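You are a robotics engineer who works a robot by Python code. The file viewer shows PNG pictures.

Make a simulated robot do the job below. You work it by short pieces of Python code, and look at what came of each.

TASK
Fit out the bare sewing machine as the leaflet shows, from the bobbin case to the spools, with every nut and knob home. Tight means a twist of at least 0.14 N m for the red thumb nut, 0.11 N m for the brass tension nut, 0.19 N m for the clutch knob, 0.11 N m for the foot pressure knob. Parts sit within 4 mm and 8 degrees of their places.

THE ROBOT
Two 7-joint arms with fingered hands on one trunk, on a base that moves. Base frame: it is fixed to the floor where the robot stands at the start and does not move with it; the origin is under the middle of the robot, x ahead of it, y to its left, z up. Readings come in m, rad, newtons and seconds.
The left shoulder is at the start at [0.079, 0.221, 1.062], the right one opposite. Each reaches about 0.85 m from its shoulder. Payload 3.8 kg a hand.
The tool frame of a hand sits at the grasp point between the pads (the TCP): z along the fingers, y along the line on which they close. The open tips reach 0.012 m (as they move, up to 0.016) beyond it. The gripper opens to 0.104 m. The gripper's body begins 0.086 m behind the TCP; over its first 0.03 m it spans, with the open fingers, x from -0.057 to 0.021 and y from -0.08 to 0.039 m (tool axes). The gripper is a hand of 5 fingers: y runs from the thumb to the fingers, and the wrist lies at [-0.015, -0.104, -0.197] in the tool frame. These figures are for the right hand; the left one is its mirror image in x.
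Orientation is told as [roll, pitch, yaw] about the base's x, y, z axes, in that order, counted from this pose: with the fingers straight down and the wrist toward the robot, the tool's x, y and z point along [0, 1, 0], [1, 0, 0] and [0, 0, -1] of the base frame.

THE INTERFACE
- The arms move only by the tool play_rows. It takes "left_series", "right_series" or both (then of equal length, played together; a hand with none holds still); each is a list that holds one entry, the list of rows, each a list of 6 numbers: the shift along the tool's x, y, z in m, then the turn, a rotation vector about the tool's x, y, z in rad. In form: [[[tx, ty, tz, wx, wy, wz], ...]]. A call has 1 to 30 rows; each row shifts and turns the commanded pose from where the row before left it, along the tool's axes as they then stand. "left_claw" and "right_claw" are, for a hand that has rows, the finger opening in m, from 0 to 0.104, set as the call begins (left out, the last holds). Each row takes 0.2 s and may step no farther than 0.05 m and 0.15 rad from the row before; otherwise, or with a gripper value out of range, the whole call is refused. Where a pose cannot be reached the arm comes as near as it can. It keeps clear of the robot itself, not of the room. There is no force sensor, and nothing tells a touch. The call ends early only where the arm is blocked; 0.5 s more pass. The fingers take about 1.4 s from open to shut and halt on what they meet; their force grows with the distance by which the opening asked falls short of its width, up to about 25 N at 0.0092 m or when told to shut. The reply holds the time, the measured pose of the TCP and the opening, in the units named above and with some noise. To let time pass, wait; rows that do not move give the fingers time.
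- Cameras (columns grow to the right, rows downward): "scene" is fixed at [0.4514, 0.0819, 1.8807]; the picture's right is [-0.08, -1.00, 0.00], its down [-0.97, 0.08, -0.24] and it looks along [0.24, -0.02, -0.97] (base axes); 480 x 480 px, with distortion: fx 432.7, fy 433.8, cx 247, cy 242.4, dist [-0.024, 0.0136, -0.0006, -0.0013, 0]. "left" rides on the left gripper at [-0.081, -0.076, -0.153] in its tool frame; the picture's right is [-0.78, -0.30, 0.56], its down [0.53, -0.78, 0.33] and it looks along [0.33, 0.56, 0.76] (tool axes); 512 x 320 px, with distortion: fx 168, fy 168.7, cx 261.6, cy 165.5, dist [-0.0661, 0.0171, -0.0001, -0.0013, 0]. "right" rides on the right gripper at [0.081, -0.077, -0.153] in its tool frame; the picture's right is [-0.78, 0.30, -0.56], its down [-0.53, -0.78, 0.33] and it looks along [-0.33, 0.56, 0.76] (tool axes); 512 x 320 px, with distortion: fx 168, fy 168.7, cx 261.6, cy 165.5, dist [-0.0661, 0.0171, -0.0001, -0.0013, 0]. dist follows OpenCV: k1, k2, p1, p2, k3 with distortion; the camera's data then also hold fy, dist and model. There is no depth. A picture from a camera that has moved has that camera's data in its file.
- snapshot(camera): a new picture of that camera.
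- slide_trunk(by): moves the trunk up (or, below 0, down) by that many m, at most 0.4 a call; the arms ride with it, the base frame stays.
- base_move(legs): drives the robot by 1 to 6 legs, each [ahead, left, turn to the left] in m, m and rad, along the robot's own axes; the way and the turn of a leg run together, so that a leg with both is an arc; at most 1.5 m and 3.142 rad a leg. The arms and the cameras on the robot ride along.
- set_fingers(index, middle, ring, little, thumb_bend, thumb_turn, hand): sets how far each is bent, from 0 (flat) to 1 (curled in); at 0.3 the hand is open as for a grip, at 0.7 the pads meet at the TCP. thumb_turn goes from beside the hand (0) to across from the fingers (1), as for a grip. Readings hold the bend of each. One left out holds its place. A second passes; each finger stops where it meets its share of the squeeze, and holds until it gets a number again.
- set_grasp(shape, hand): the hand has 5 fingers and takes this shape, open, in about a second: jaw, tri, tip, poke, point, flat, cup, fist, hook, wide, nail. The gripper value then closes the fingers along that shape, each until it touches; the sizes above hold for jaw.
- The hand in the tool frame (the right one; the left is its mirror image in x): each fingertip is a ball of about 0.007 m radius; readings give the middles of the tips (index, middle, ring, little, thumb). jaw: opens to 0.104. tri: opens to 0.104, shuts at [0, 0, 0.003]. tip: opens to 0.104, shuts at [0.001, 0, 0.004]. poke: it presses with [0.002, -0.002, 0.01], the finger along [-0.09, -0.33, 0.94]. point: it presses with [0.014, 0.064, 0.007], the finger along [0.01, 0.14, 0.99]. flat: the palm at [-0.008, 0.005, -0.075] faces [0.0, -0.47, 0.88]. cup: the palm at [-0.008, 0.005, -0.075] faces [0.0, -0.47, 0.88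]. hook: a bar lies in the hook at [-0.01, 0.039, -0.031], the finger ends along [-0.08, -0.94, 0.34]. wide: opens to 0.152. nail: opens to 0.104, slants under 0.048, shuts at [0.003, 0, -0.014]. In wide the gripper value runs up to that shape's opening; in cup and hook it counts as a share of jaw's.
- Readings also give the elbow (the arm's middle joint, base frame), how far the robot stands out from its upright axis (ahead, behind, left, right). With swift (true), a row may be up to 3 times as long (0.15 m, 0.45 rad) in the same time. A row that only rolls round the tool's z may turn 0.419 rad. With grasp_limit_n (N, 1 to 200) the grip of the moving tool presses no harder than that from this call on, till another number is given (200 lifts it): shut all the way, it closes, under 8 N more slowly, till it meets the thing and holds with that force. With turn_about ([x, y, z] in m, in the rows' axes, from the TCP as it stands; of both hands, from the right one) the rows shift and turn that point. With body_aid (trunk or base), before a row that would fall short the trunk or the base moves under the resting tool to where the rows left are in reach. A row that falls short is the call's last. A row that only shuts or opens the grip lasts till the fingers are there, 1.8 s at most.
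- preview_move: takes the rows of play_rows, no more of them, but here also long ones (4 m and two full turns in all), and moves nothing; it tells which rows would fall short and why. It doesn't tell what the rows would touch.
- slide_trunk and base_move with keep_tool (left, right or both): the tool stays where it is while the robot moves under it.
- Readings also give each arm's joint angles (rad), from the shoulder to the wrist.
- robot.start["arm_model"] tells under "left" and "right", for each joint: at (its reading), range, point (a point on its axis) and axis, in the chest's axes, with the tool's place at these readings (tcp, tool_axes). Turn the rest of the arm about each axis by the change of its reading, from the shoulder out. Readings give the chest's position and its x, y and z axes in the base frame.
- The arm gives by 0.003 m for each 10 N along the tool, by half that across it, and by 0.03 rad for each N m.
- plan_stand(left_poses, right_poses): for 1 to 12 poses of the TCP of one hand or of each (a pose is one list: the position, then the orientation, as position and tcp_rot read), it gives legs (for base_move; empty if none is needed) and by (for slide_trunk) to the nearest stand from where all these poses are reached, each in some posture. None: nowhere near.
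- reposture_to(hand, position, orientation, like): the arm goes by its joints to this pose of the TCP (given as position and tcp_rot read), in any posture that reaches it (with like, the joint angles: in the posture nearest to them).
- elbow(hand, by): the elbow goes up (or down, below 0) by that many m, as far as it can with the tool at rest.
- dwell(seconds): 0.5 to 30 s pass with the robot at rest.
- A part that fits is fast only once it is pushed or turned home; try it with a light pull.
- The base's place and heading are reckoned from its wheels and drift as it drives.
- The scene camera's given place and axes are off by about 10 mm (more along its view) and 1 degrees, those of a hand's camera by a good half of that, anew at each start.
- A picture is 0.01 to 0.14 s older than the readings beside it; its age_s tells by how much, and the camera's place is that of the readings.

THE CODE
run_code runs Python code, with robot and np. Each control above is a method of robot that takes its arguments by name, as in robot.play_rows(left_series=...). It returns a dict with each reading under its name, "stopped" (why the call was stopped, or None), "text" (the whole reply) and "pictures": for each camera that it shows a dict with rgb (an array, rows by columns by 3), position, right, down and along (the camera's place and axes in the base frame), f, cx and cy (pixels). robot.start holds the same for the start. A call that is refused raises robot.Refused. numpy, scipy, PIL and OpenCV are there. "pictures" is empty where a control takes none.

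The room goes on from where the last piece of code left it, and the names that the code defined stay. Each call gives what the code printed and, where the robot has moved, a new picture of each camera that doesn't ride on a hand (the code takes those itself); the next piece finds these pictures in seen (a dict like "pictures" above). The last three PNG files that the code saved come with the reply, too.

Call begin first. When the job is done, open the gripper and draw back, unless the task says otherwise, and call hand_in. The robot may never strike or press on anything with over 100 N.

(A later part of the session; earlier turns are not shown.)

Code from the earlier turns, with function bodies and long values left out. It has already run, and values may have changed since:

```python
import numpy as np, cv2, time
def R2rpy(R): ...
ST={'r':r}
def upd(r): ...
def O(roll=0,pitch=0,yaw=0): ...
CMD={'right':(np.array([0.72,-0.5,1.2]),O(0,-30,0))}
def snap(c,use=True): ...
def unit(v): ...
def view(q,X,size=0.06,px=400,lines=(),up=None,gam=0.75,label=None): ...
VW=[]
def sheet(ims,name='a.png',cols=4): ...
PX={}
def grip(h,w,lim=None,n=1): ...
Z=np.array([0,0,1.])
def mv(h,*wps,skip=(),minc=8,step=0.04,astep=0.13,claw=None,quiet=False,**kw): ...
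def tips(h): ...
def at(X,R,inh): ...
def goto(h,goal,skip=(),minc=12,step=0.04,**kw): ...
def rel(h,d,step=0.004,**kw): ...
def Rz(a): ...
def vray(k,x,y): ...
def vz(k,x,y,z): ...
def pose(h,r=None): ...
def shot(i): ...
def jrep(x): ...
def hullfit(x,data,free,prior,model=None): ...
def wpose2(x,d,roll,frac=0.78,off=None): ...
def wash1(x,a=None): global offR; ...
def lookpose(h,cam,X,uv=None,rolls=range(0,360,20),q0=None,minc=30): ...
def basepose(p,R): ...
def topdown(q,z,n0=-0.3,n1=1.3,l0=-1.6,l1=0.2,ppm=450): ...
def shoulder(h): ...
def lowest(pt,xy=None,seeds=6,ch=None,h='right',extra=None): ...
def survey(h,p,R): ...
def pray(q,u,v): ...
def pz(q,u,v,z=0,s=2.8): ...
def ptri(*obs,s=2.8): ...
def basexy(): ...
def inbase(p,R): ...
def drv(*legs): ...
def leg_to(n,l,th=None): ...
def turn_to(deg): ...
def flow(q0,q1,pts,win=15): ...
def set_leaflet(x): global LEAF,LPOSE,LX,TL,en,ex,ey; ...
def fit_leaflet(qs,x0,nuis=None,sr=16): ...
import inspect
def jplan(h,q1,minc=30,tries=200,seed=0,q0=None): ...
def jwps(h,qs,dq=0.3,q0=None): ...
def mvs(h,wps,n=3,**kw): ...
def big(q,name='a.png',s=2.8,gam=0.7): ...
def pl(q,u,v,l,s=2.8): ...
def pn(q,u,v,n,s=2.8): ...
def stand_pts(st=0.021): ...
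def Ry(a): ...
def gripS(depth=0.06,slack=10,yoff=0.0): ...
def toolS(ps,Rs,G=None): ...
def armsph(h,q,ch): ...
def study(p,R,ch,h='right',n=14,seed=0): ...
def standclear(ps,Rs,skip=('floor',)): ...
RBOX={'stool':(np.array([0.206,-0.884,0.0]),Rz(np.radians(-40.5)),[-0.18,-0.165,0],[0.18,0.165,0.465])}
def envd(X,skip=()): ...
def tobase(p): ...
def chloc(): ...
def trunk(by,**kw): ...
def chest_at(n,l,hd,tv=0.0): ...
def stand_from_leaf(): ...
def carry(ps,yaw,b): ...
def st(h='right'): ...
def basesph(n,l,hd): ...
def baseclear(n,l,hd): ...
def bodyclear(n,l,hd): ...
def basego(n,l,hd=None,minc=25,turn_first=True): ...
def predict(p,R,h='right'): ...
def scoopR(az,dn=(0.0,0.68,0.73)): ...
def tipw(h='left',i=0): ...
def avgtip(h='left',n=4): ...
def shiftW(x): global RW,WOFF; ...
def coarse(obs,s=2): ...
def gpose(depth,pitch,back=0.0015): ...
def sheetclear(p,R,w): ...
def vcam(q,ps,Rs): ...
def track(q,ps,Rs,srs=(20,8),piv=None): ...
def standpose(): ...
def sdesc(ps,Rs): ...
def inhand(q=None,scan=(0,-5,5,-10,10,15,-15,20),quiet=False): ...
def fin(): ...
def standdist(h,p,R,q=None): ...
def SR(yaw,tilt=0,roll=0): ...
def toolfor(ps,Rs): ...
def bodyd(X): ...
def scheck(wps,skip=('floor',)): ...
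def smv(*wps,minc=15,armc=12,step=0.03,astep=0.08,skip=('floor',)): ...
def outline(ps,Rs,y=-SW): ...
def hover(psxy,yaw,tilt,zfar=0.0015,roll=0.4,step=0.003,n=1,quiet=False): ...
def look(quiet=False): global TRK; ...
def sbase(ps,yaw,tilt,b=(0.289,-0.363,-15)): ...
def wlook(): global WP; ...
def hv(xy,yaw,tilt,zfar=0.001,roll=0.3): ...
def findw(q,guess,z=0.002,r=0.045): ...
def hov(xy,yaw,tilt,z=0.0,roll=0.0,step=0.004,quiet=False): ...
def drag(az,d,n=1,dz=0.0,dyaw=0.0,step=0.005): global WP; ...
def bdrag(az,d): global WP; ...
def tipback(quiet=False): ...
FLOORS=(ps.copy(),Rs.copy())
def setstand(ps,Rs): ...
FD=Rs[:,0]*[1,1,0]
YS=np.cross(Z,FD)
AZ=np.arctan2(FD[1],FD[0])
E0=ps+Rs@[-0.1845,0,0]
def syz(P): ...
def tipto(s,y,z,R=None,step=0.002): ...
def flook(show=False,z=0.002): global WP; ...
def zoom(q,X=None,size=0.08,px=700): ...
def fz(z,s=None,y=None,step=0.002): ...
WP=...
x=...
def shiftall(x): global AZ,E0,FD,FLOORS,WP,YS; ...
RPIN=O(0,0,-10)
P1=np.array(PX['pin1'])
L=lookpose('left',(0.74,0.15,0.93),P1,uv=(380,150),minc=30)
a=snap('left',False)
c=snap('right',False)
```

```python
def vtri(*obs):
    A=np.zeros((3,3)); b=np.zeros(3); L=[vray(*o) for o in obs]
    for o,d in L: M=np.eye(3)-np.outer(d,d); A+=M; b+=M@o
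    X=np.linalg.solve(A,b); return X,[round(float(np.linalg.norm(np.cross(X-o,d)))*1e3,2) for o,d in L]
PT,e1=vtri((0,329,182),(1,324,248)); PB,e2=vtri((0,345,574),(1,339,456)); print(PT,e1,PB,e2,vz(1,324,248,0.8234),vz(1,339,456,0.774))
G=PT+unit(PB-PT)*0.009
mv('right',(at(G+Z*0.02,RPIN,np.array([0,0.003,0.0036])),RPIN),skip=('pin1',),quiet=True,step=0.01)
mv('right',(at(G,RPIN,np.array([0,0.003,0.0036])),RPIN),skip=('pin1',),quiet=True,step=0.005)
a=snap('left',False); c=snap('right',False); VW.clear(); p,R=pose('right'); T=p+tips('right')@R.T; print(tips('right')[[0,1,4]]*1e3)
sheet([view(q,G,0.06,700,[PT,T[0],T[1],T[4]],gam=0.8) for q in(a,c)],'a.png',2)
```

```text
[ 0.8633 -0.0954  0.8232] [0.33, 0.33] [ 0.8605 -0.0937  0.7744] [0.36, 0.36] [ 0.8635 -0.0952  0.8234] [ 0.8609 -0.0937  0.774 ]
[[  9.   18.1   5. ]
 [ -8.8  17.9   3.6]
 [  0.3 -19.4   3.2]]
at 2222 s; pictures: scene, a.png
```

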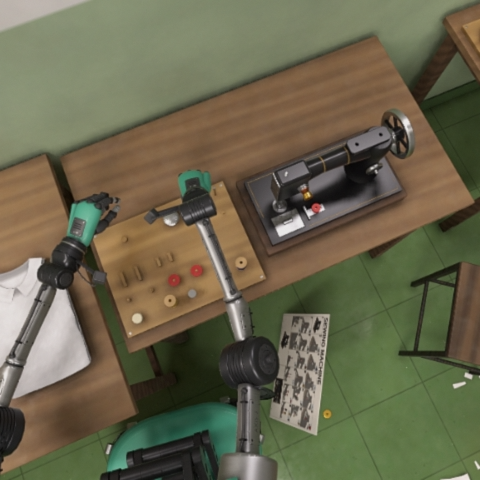

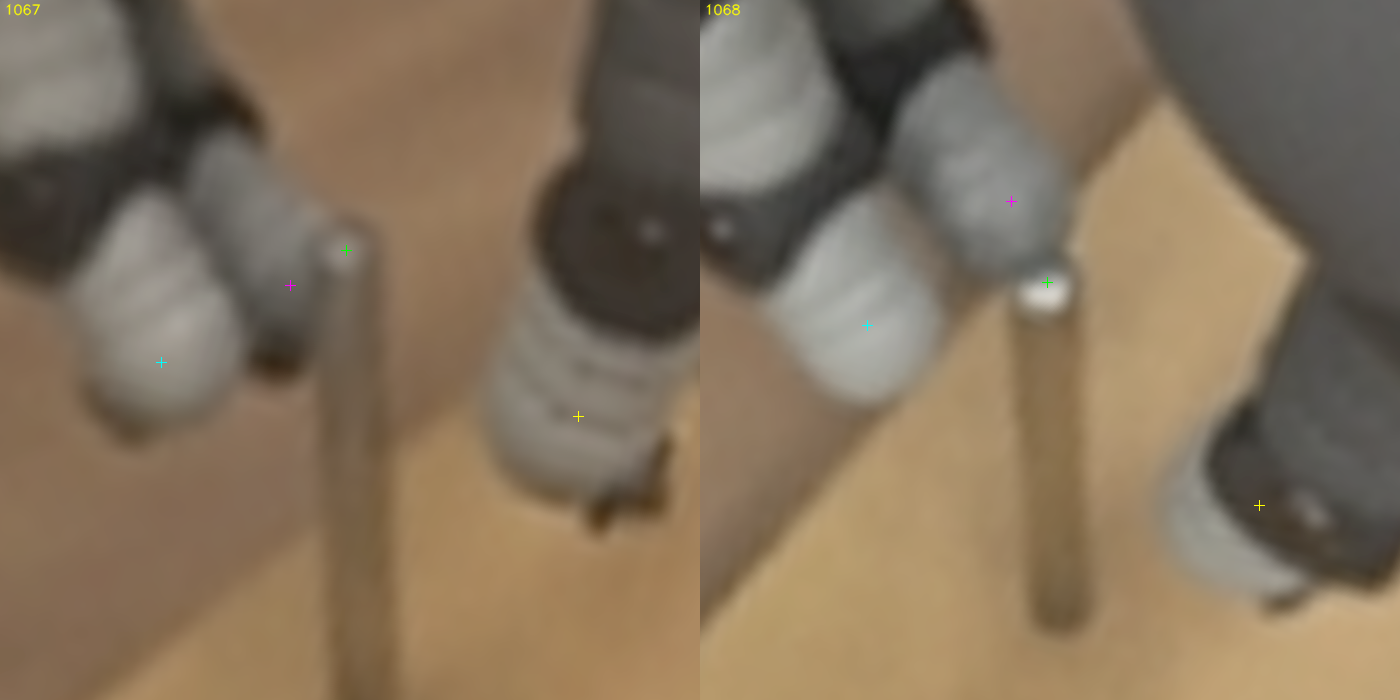

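```python
grip('right',0.009,lim=12); fin(); grip('right',0.0,lim=12,n=3); fin(); print(tips('right')[[0,1,4]]*1e3)
a=snap('left',False); c=snap('right',False); VW.clear(); p,R=pose('right'); T=p+tips('right')@R.T
sheet([view(q,G-Z*0.012,0.08,700,[PT,PB,T[0],T[1],T[4]],gam=0.8) for q in(a,c)],'a.png',2)
```

```text
w 0.0081 tips y [ 11.   11.2  -6.8  -8.9 -12.3] z [  4.4   3.8 -55.1 -61.8   2.9]
  w 0.0 tips y [ 3.7  2.8 -6.3 -8.3  1. ] z [  3.6   2.2 -59.8 -65.8   1.1]
[[ 8.3  3.7  3.6]
 [-9.2  2.8  2.2]
 [ 0.4  1.   1.1]]
at 2225 s; pictures: scene, a.png
```

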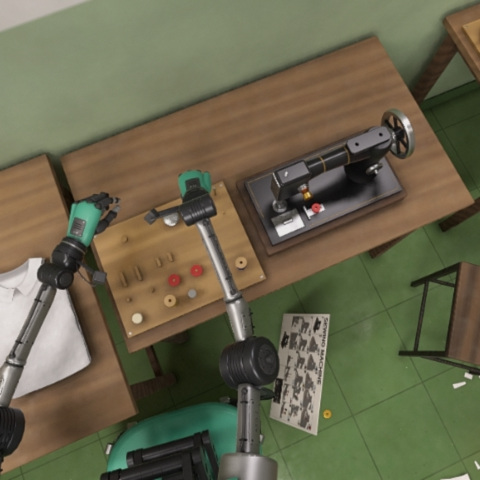

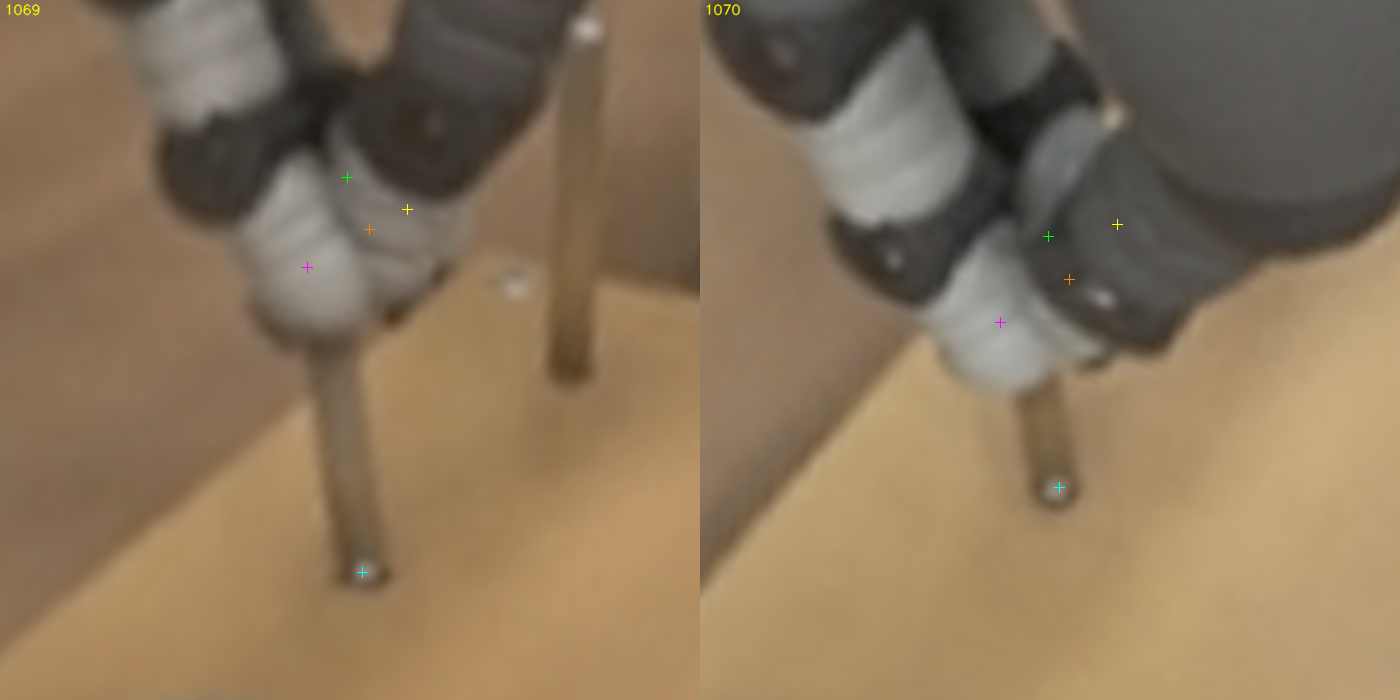

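```python
VW.clear(); sheet([view(q,PB+Z*0.005,0.03,600,gam=0.8) for q in(a,c)]+[view(q,PB+Z*0.005,0.03,600,gam=0.8) for q in(shot(1065),shot(1066))],'a.png',2)
```

```text
at 2225 s; pictures: a.png
```

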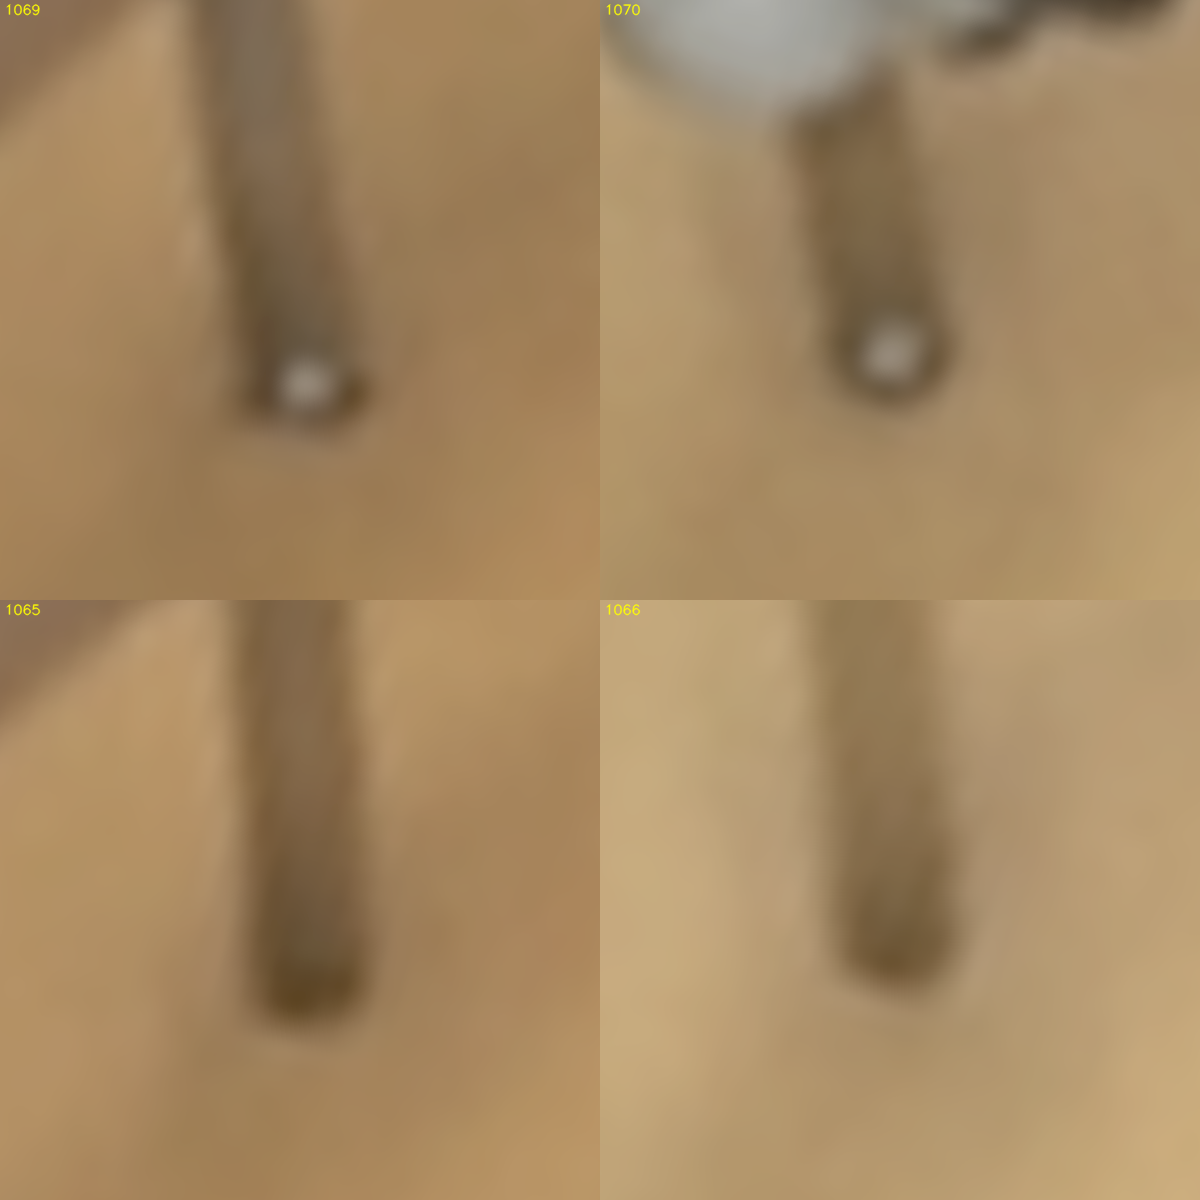

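```python
def pinv():
    a=snap('left',False); c=snap('right',False); print((tips('right')[[0,1,4]]*1e3).round(1).tolist(),pose('right')[0]); return [view(q,PB+Z*0.025,0.075,450,gam=0.8) for q in(a,c)]
R=CMD['right'][1]; rel('right',-R[:,1]*0.005,step=0.001); ims=pinv(); rel('right',(0,0,0.003),step=0.001); ims+=pinv(); sheet(ims,'a.png',2)
```

```text
[[8.3, 3.7, 3.6], [-9.2, 2.8, 2.2], [0.0, 1.5, 0.1]] [ 0.8562 -0.0944  0.8183]
[[8.3, 3.7, 3.6], [-9.2, 2.8, 2.2], [0.0, 1.5, 0.1]] [ 0.8544 -0.0947  0.8201]
at 2227 s; pictures: scene, a.png
```

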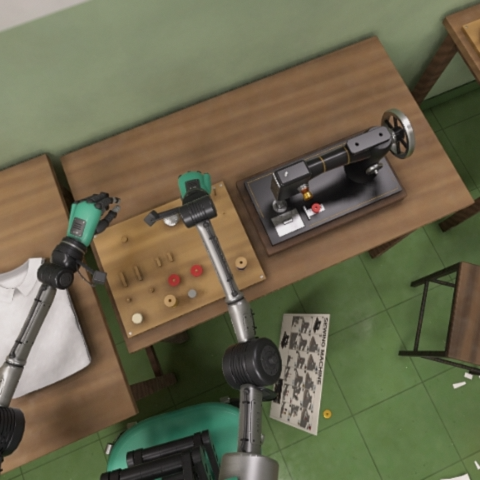

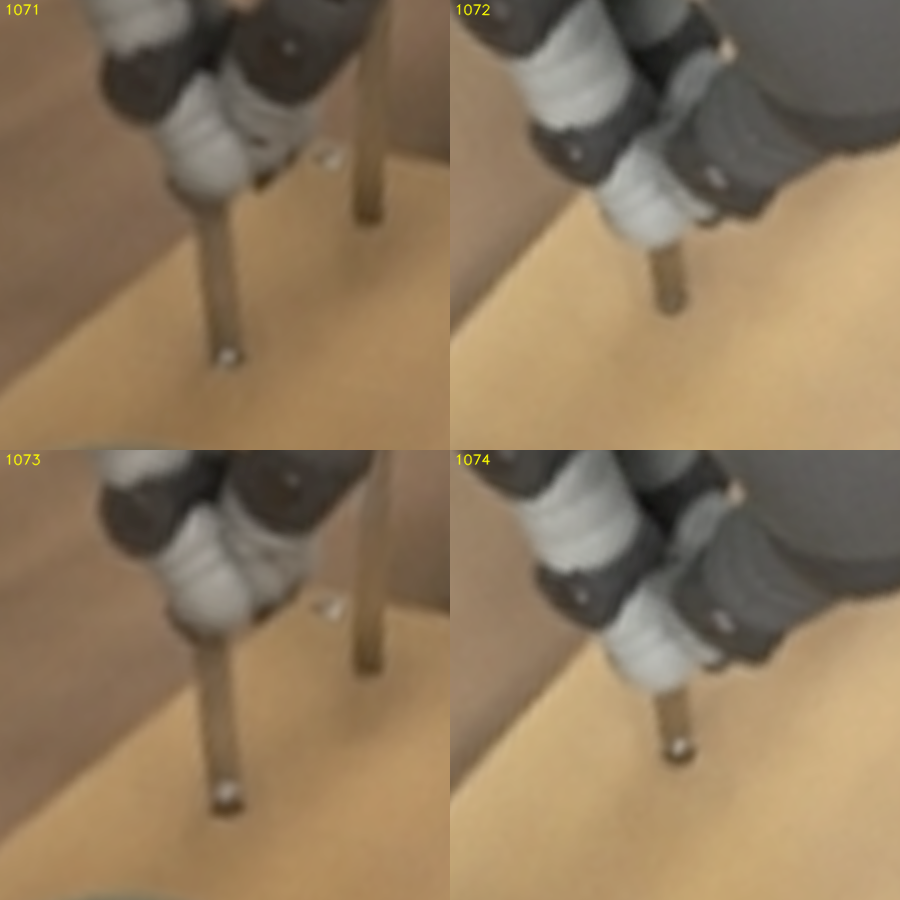

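```python
rel('right',-R[:,1]*0.002-Z*0.0055,step=0.001); ims=pinv(); print(ST['r']['right_bend'])
upd(robot.set_fingers(thumb_bend=0.58,hand='right')); ims+=pinv()
rel('right',-R[:,1]*0.005-Z*0.0005,step=0.001); ims+=pinv(); sheet(ims,'a.png',2)
```

```text
[[8.3, 3.7, 3.6], [-9.2, 2.8, 2.2], [0.0, 1.5, 0.1]] [ 0.8522 -0.095   0.8149]
[0.71, 0.71, 1.0, 1.0, 0.72, 1.0]
[[6.8, 1.4, 1.3], [-9.6, -1.0, 0.0], [-3.4, -25.1, 3.1]] [ 0.8534 -0.0953  0.8164]
[[6.7, -0.1, 1.2], [-9.6, -1.0, 0.0], [-3.7, -24.4, 2.1]] [ 0.8479 -0.0937  0.8151]
at 2231 s; pictures: scene, a.png
```

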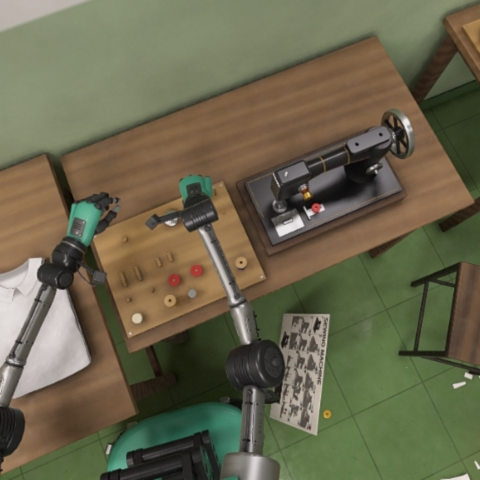

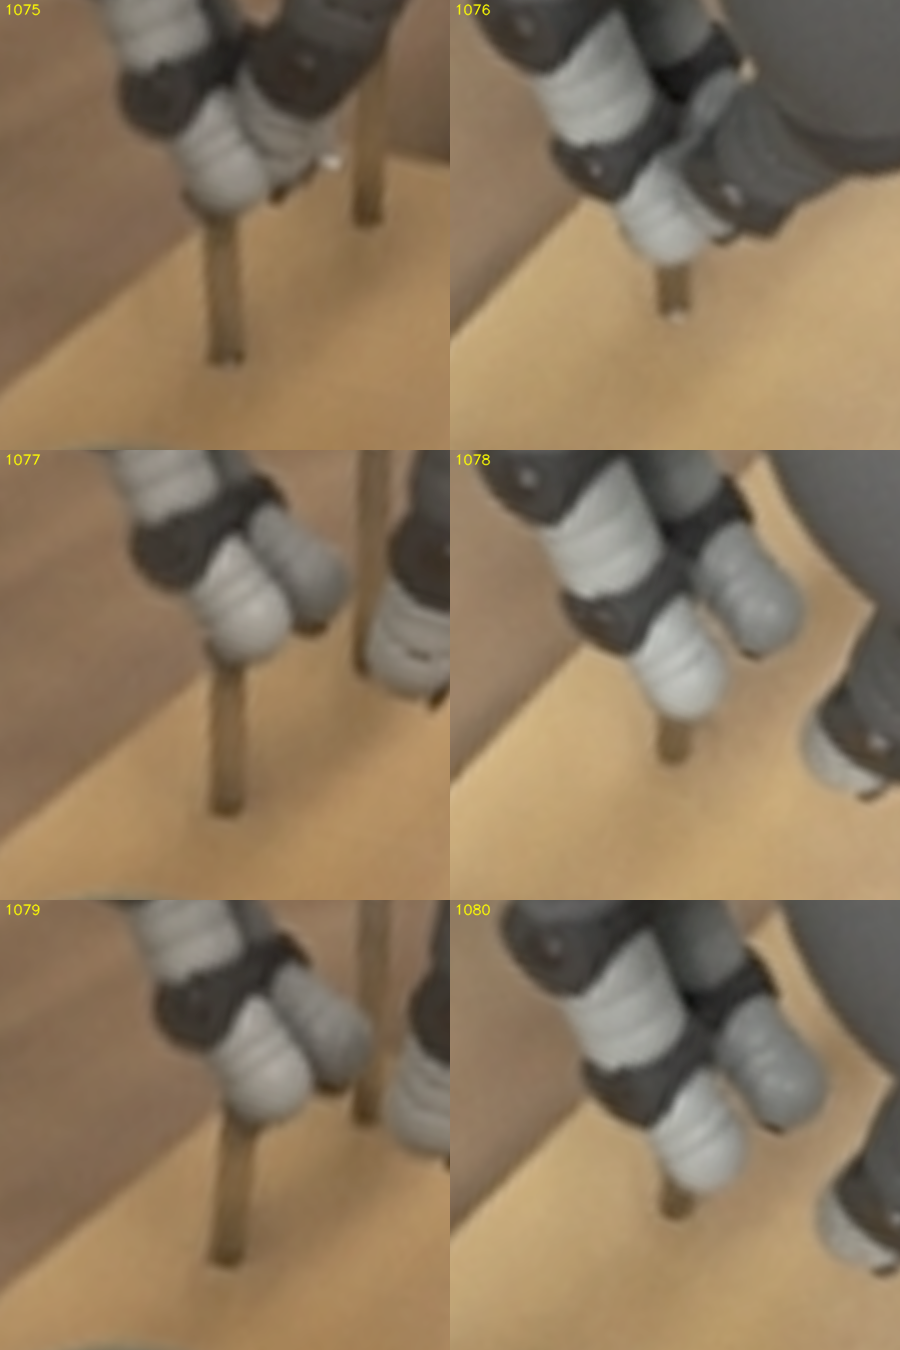

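```python
rel('right',-R[:,1]*0.004,step=0.001); ims=pinv(); rel('right',-R[:,1]*0.004+Z*0.001,step=0.001); ims+=pinv(); sheet(ims,'a.png',2)
```

```text
[[7.2, 0.7, 3.1], [-9.6, -1.0, 0.0], [-3.7, -24.4, 2.1]] [ 0.8449 -0.0943  0.8141]
[[7.2, 0.7, 3.1], [-9.6, -1.0, 0.0], [-3.7, -24.4, 2.1]] [ 0.8398 -0.0925  0.8161]
at 2234 s; pictures: scene, a.png
```

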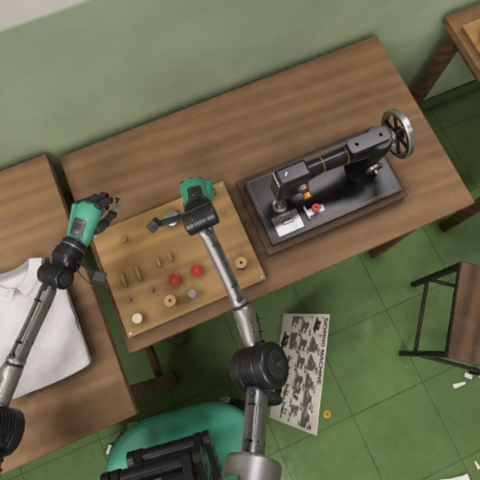

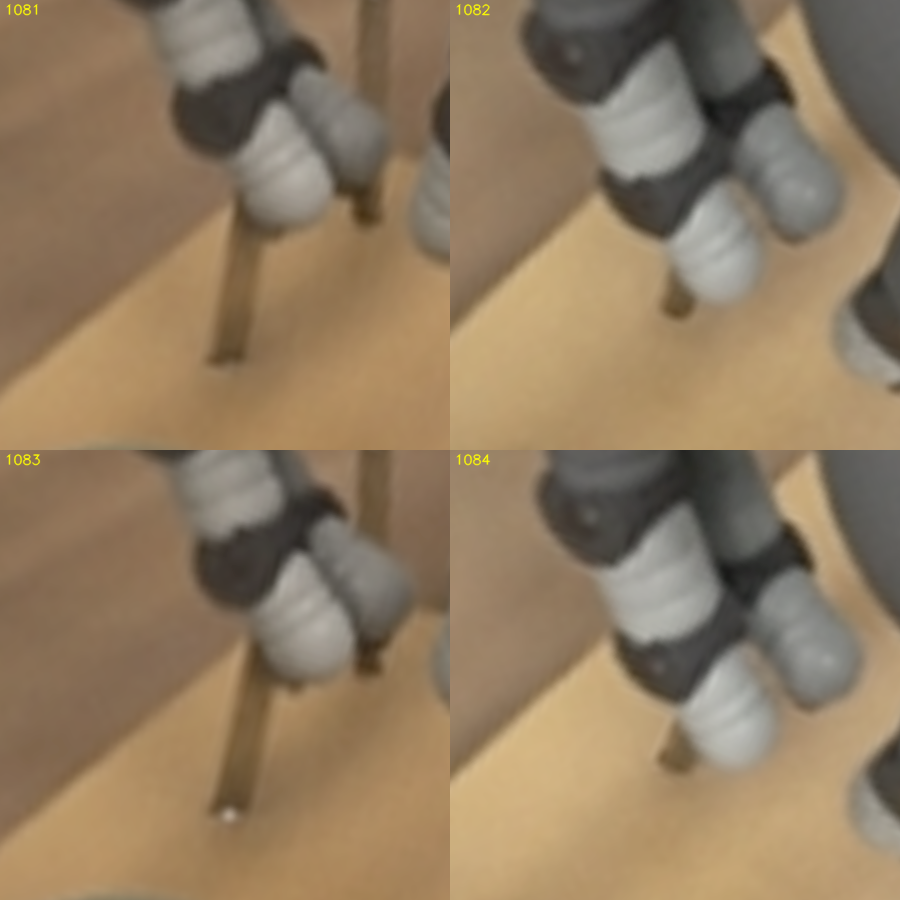

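```python
rel('right',R[:,1]*0.010-Z*0.001,step=0.001); ims=pinv(); print(ST['r']['right_bend'])
upd(robot.set_fingers(middle=0.82,hand='right')); ims+=pinv(); sheet(ims,'a.png',2)
```

```text
[[7.2, 0.7, 3.1], [-9.6, -1.0, 0.0], [-3.7, -24.4, 2.1]] [ 0.8509 -0.0935  0.8152]
[0.72, 0.73, 1.0, 1.0, 0.58, 1.0]
[[6.7, -2.3, -0.3], [-9.4, -5.6, -4.5], [-2.7, -24.7, 3.0]] [ 0.8508 -0.0932  0.8143]
at 2238 s; pictures: scene, a.png
```

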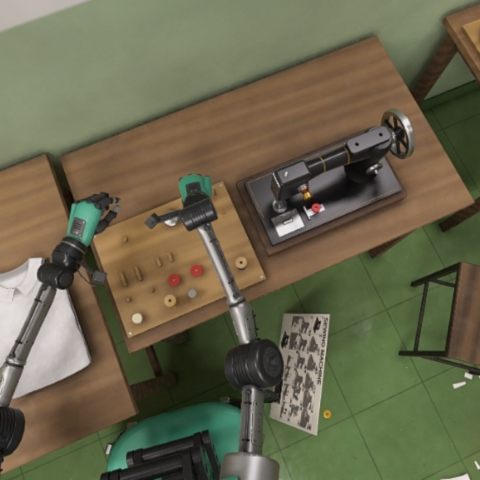

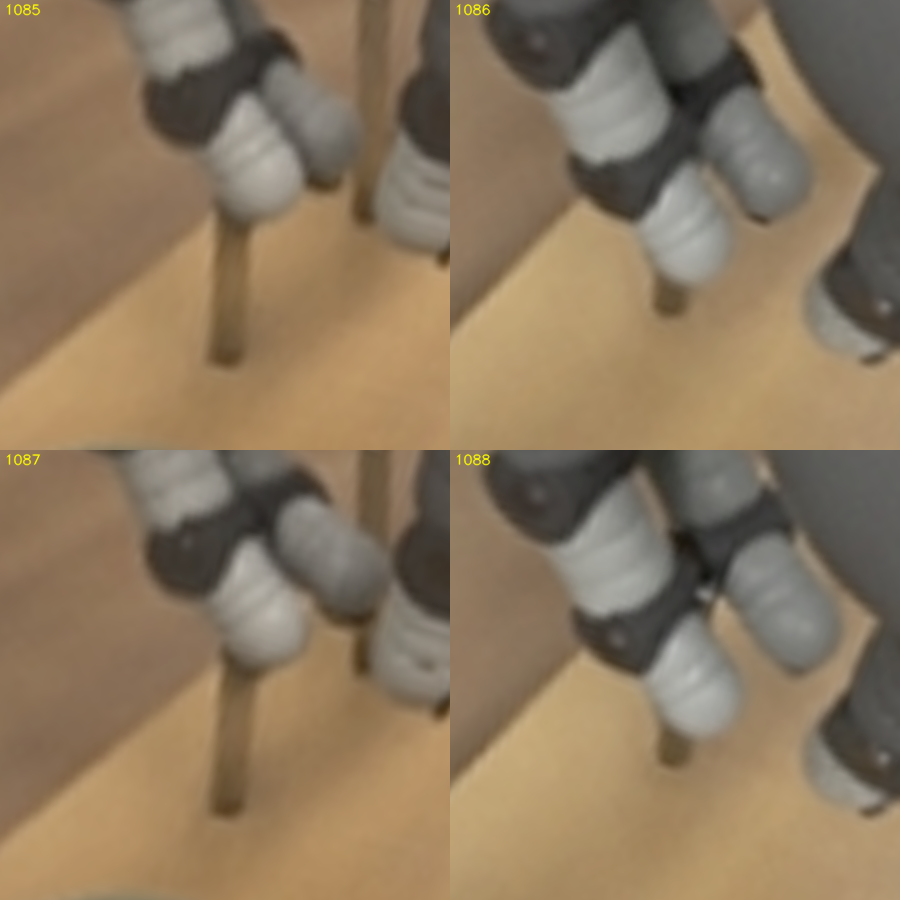

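```python
upd(robot.set_fingers(index=0.66,hand='right')); ims=pinv()
upd(robot.set_fingers(index=0.58,hand='right')); ims+=pinv(); sheet(ims,'a.png',2)
```

```text
[[5.1, 13.3, 3.4], [-9.4, -5.6, -4.5], [-2.7, -24.7, 3.0]] [ 0.8506 -0.0928  0.8148]
[[5.6, 24.4, 4.0], [-10.0, -10.1, -5.1], [-2.7, -24.1, 2.6]] [ 0.8507 -0.0934  0.8145]
at 2240 s; pictures: scene, a.png
```

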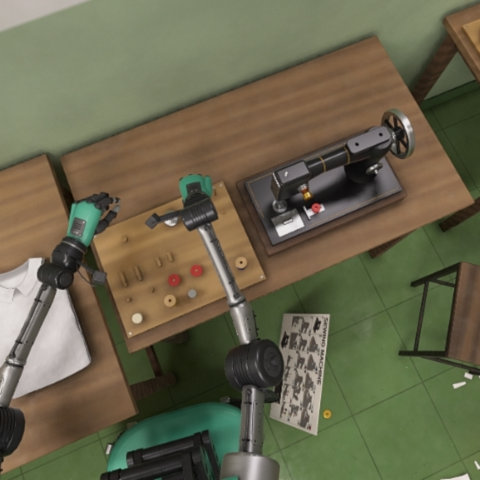

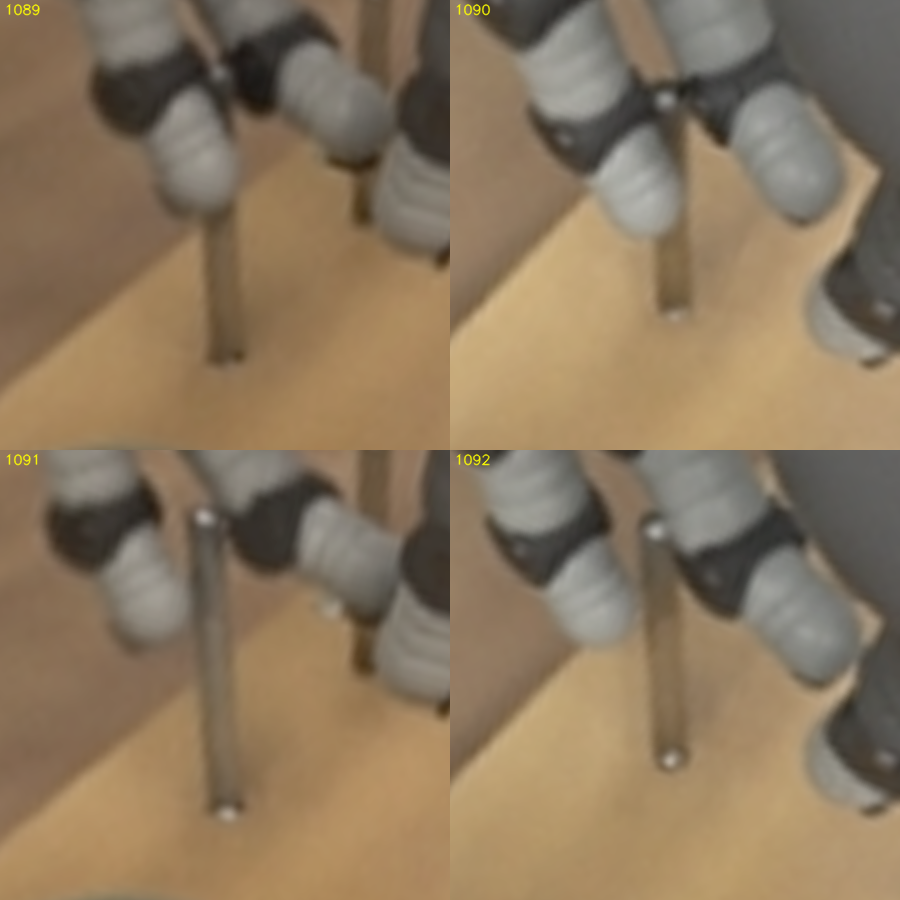

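```python
rel('right',(0,0,0.035),step=0.004); upd(robot.set_grasp(shape='tip',hand='right')); grip('right',0.016); print(tips('right')[[0,4]]*1e3)
a=snap('left',False); c=snap('right',False); VW.clear()
sheet([view(q,P1-Z*0.02,0.08,700,[PT,PB],gam=0.8) for q in(a,c)],'a.png',2)
```

```text
[[  0.4  14.2   3.7]
 [ -0.1 -14.4   3.1]]
at 2246 s; pictures: scene, a.png
```

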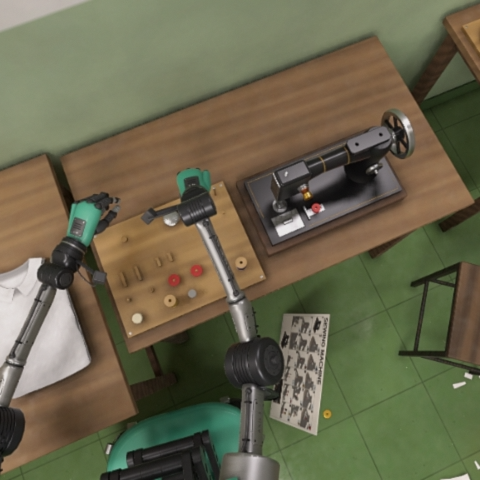

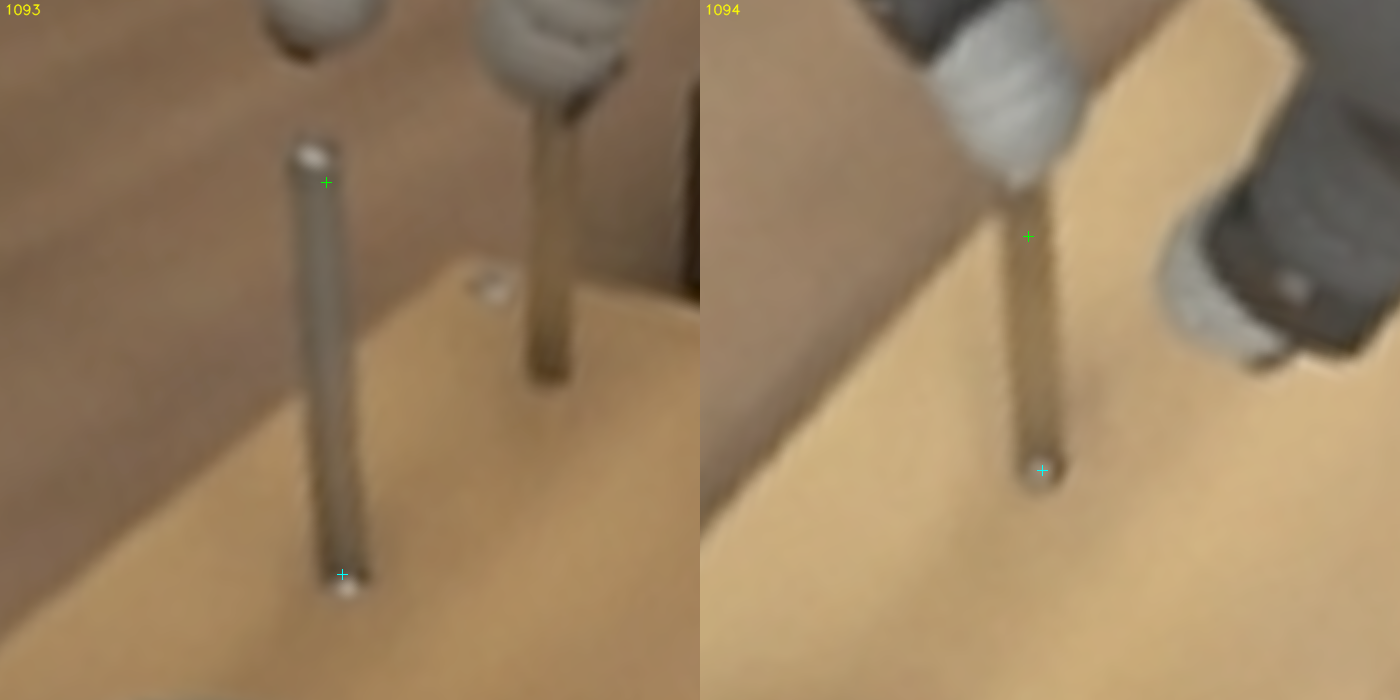

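```python
def onplane(rayk,xy,plk,xy1,xy2):
    o,d=vray(rayk,*xy); o2,d1=vray(plk,*xy1); _,d2=vray(plk,*xy2); n=np.cross(d1,d2); return o+d*((o2-o)@n)/(d@n)
PT=onplane(0,(313,159),1,(322,200),(340,450)); print(PT,PT-PB)
G=PT+unit(PB-PT)*0.009; INP=np.array([0.0002,0,0.0034])
mv('right',(at(G+Z*0.018,RPIN,INP),RPIN),skip=('pin1',),quiet=True,step=0.005); mv('right',(at(G,RPIN,INP),RPIN),skip=('pin1',),quiet=True,step=0.003)
a=snap('left',False); c=snap('right',False); VW.clear(); p,R=pose('right'); T=p+tips('right')@R.T; print(tips('right')[[0,4]]*1e3)
sheet([view(q,G,0.05,700,[PT,T[0],T[4],(T[0]+T[4])/2],gam=0.8) for q in(a,c)],'a.png',2)
```

```text
[ 0.8667 -0.099   0.8241] [ 0.0063 -0.0053  0.0498]
[[  0.5  15.8   3.8]
 [ -0.2 -15.8   2.9]]
at 2249 s; pictures: scene, a.png
```

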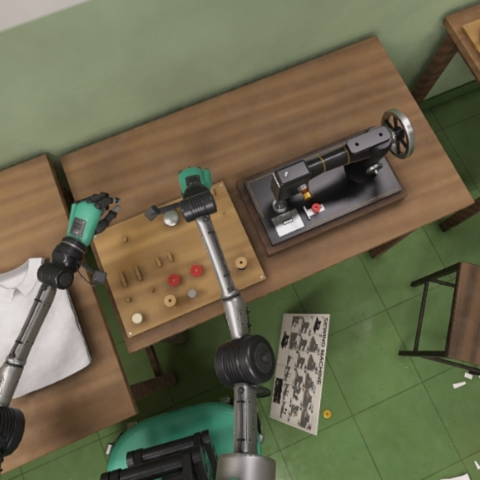

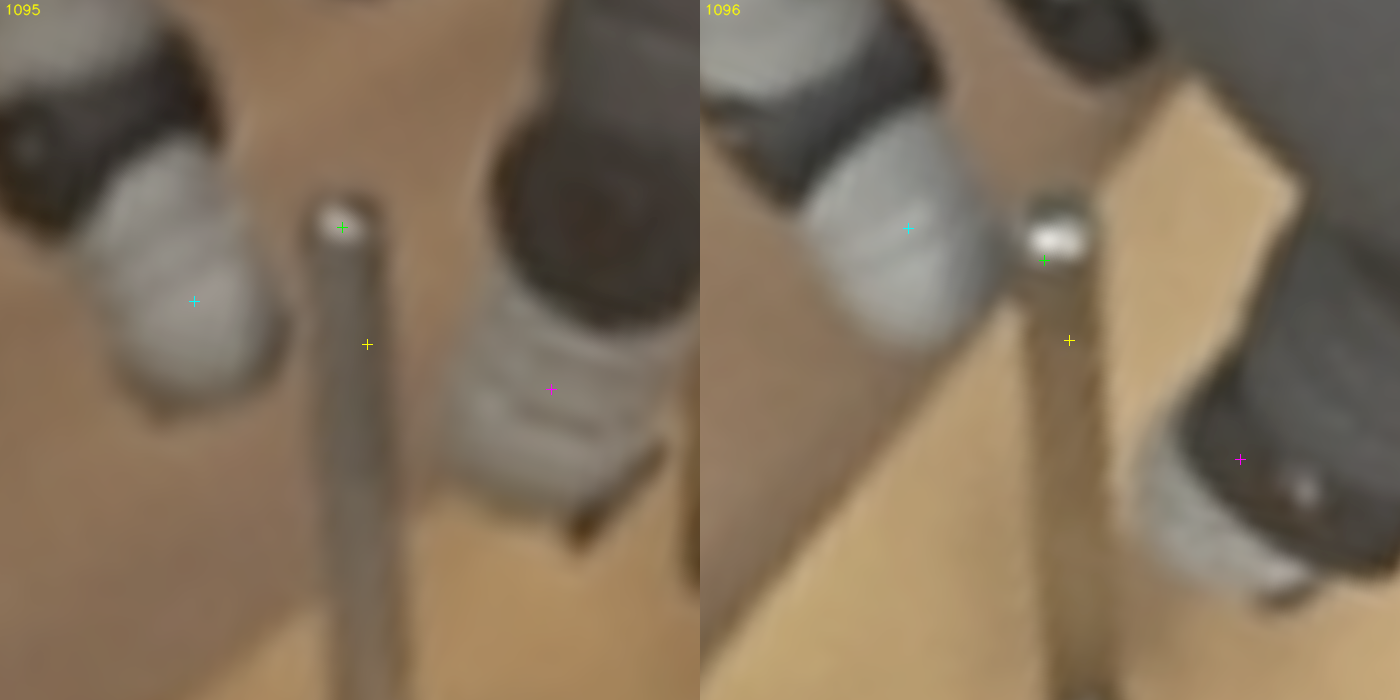

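```python
PT,e=vtri((0,342,229),(1,355,246)); G=PT+unit(PB-PT)*0.009; d=c['vR'].T@(G-(c['vp']+c['vR']@INP)); print(PT,e,d*1e3)
rel('right',c['vR']@d,step=0.001); grip('right',0.008,lim=10); grip('right',0.0,lim=10,n=2); print(ST['r']['right_grip_width'])
ims=pinv(); sheet(ims,'a.png',2)
```

```text
[ 0.8674 -0.1009  0.8232] [0.31, 0.31] [-0.5642  1.5975  0.4587]
0.01
[[1.6, 11.9, 3.9], [-8.9, -4.1, -47.0], [0.4, -11.9, 3.2]] [ 0.867  -0.0989  0.8183]
at 2256 s; pictures: scene, a.png
```

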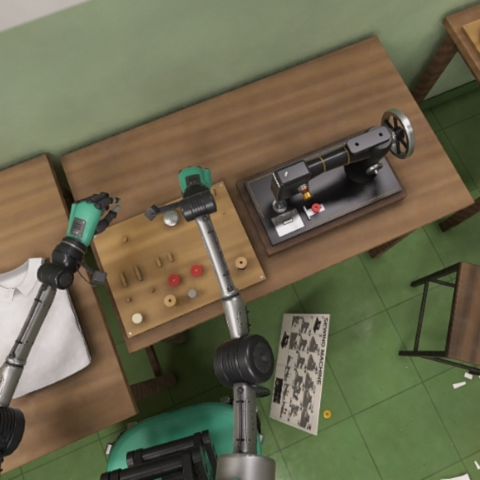

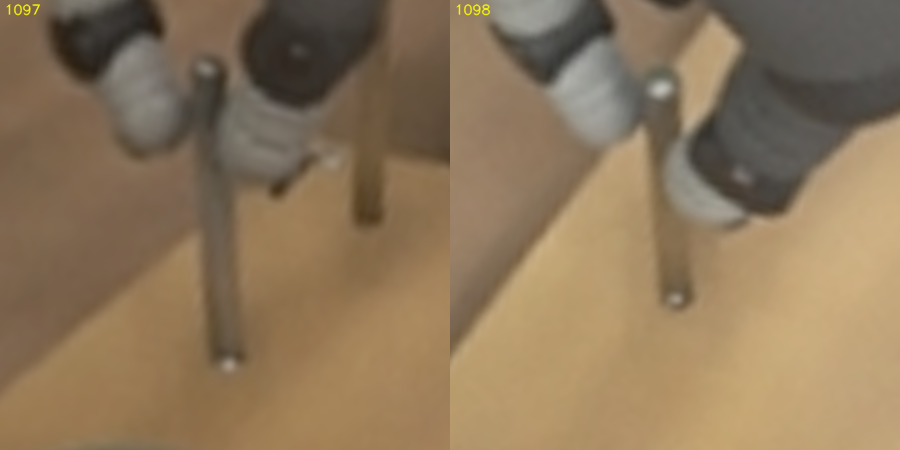

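```python
grip('right',0.0,lim=14,n=5); print(ST['r']['right_grip_width'],ST['r']['text'][:0])
a=snap('left',False); c=snap('right',False); VW.clear(); p,R=pose('right'); T=p+tips('right')@R.T; print(tips('right')[[0,4]]*1e3)
sheet([view(q,G-Z*0.01,0.06,700,[T[0],T[4]],gam=0.8) for q in(a,c)],'a.png',2)
```

```text
0.01 
[[  1.6  11.9   3.9]
 [  0.4 -11.9   3.2]]
at 2259 s; pictures: scene, a.png
```

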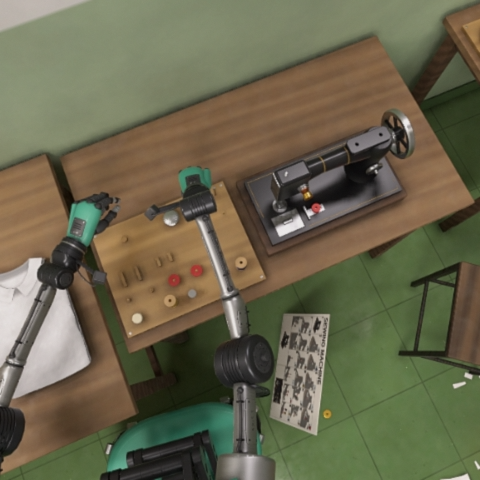

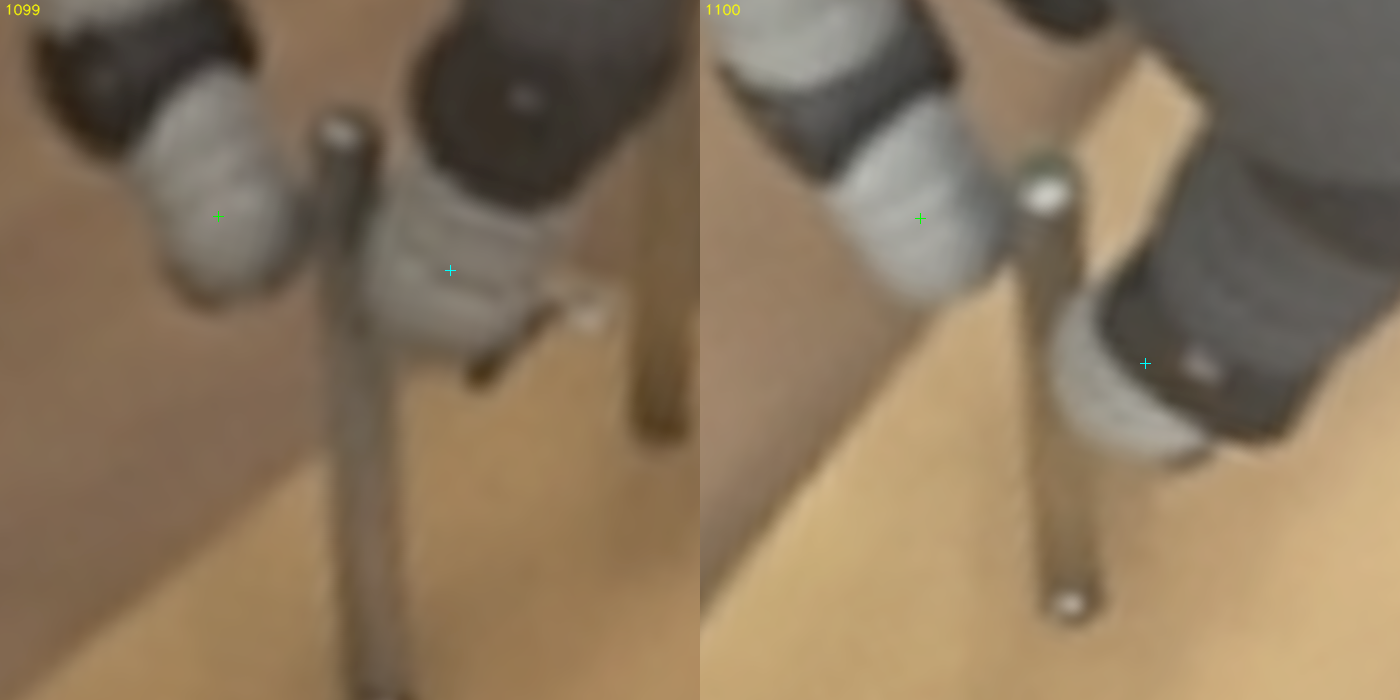

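```python
d=(PB-G)*[1,1,0]; rel('right',d*0.7,step=0.001); grip('right',0.0,lim=12,n=4); print(ST['r']['right_grip_width'])
a=snap('left',False); c=snap('right',False); VW.clear(); p,R=pose('right'); T=p+tips('right')@R.T; print(tips('right')[[0,4]]*1e3)
sheet([view(q,G-Z*0.015,0.07,700,[T[0],T[4]],gam=0.8) for q in(a,c)],'a.png',2)
```

```text
0.01
[[  1.6  11.9   3.9]
 [  0.4 -11.9   3.2]]
at 2264 s; pictures: scene, a.png
```

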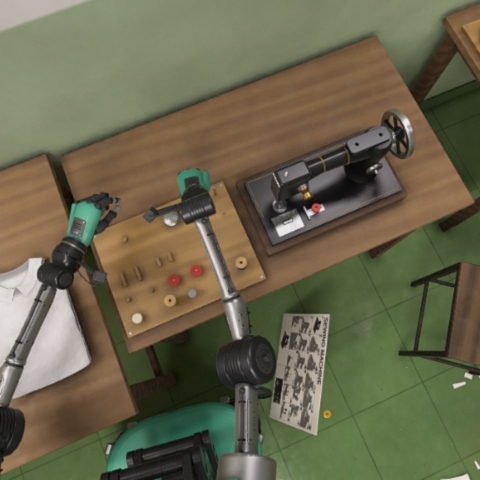

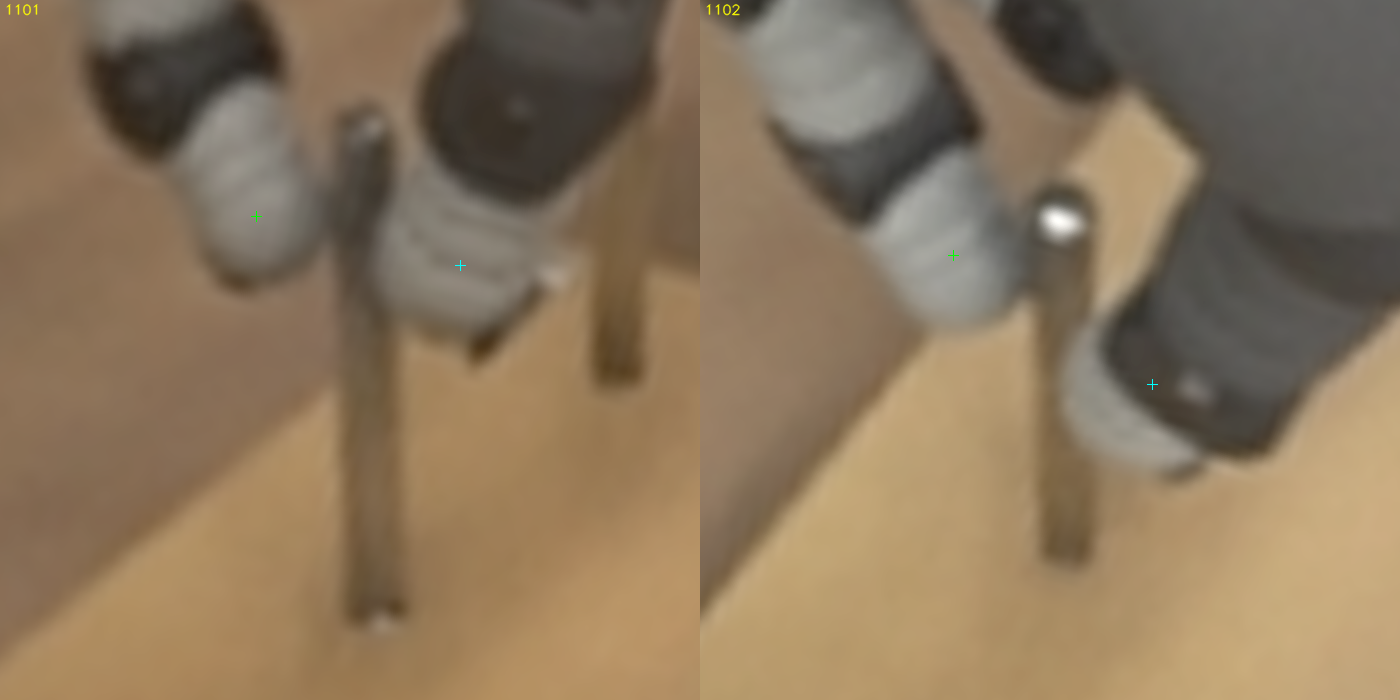

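```python
PINOUT=CMD['right']; rel('right',(0,0,0.008),step=0.002); ims=pinv(); rel('right',(0,0,0.014),step=0.003)
a=snap('left',False); c=snap('right',False); VW.clear(); print(ST['r']['right_grip_width'])
sheet([view(q,PB+Z*0.035,0.09,750,gam=0.8) for q in(a,c)],'a.png',2)
```

```text
[[1.6, 11.9, 3.9], [-8.9, -4.1, -47.0], [0.4, -11.9, 3.2]] [ 0.8628 -0.0969  0.8253]
0.01
at 2269 s; pictures: scene, a.png
```

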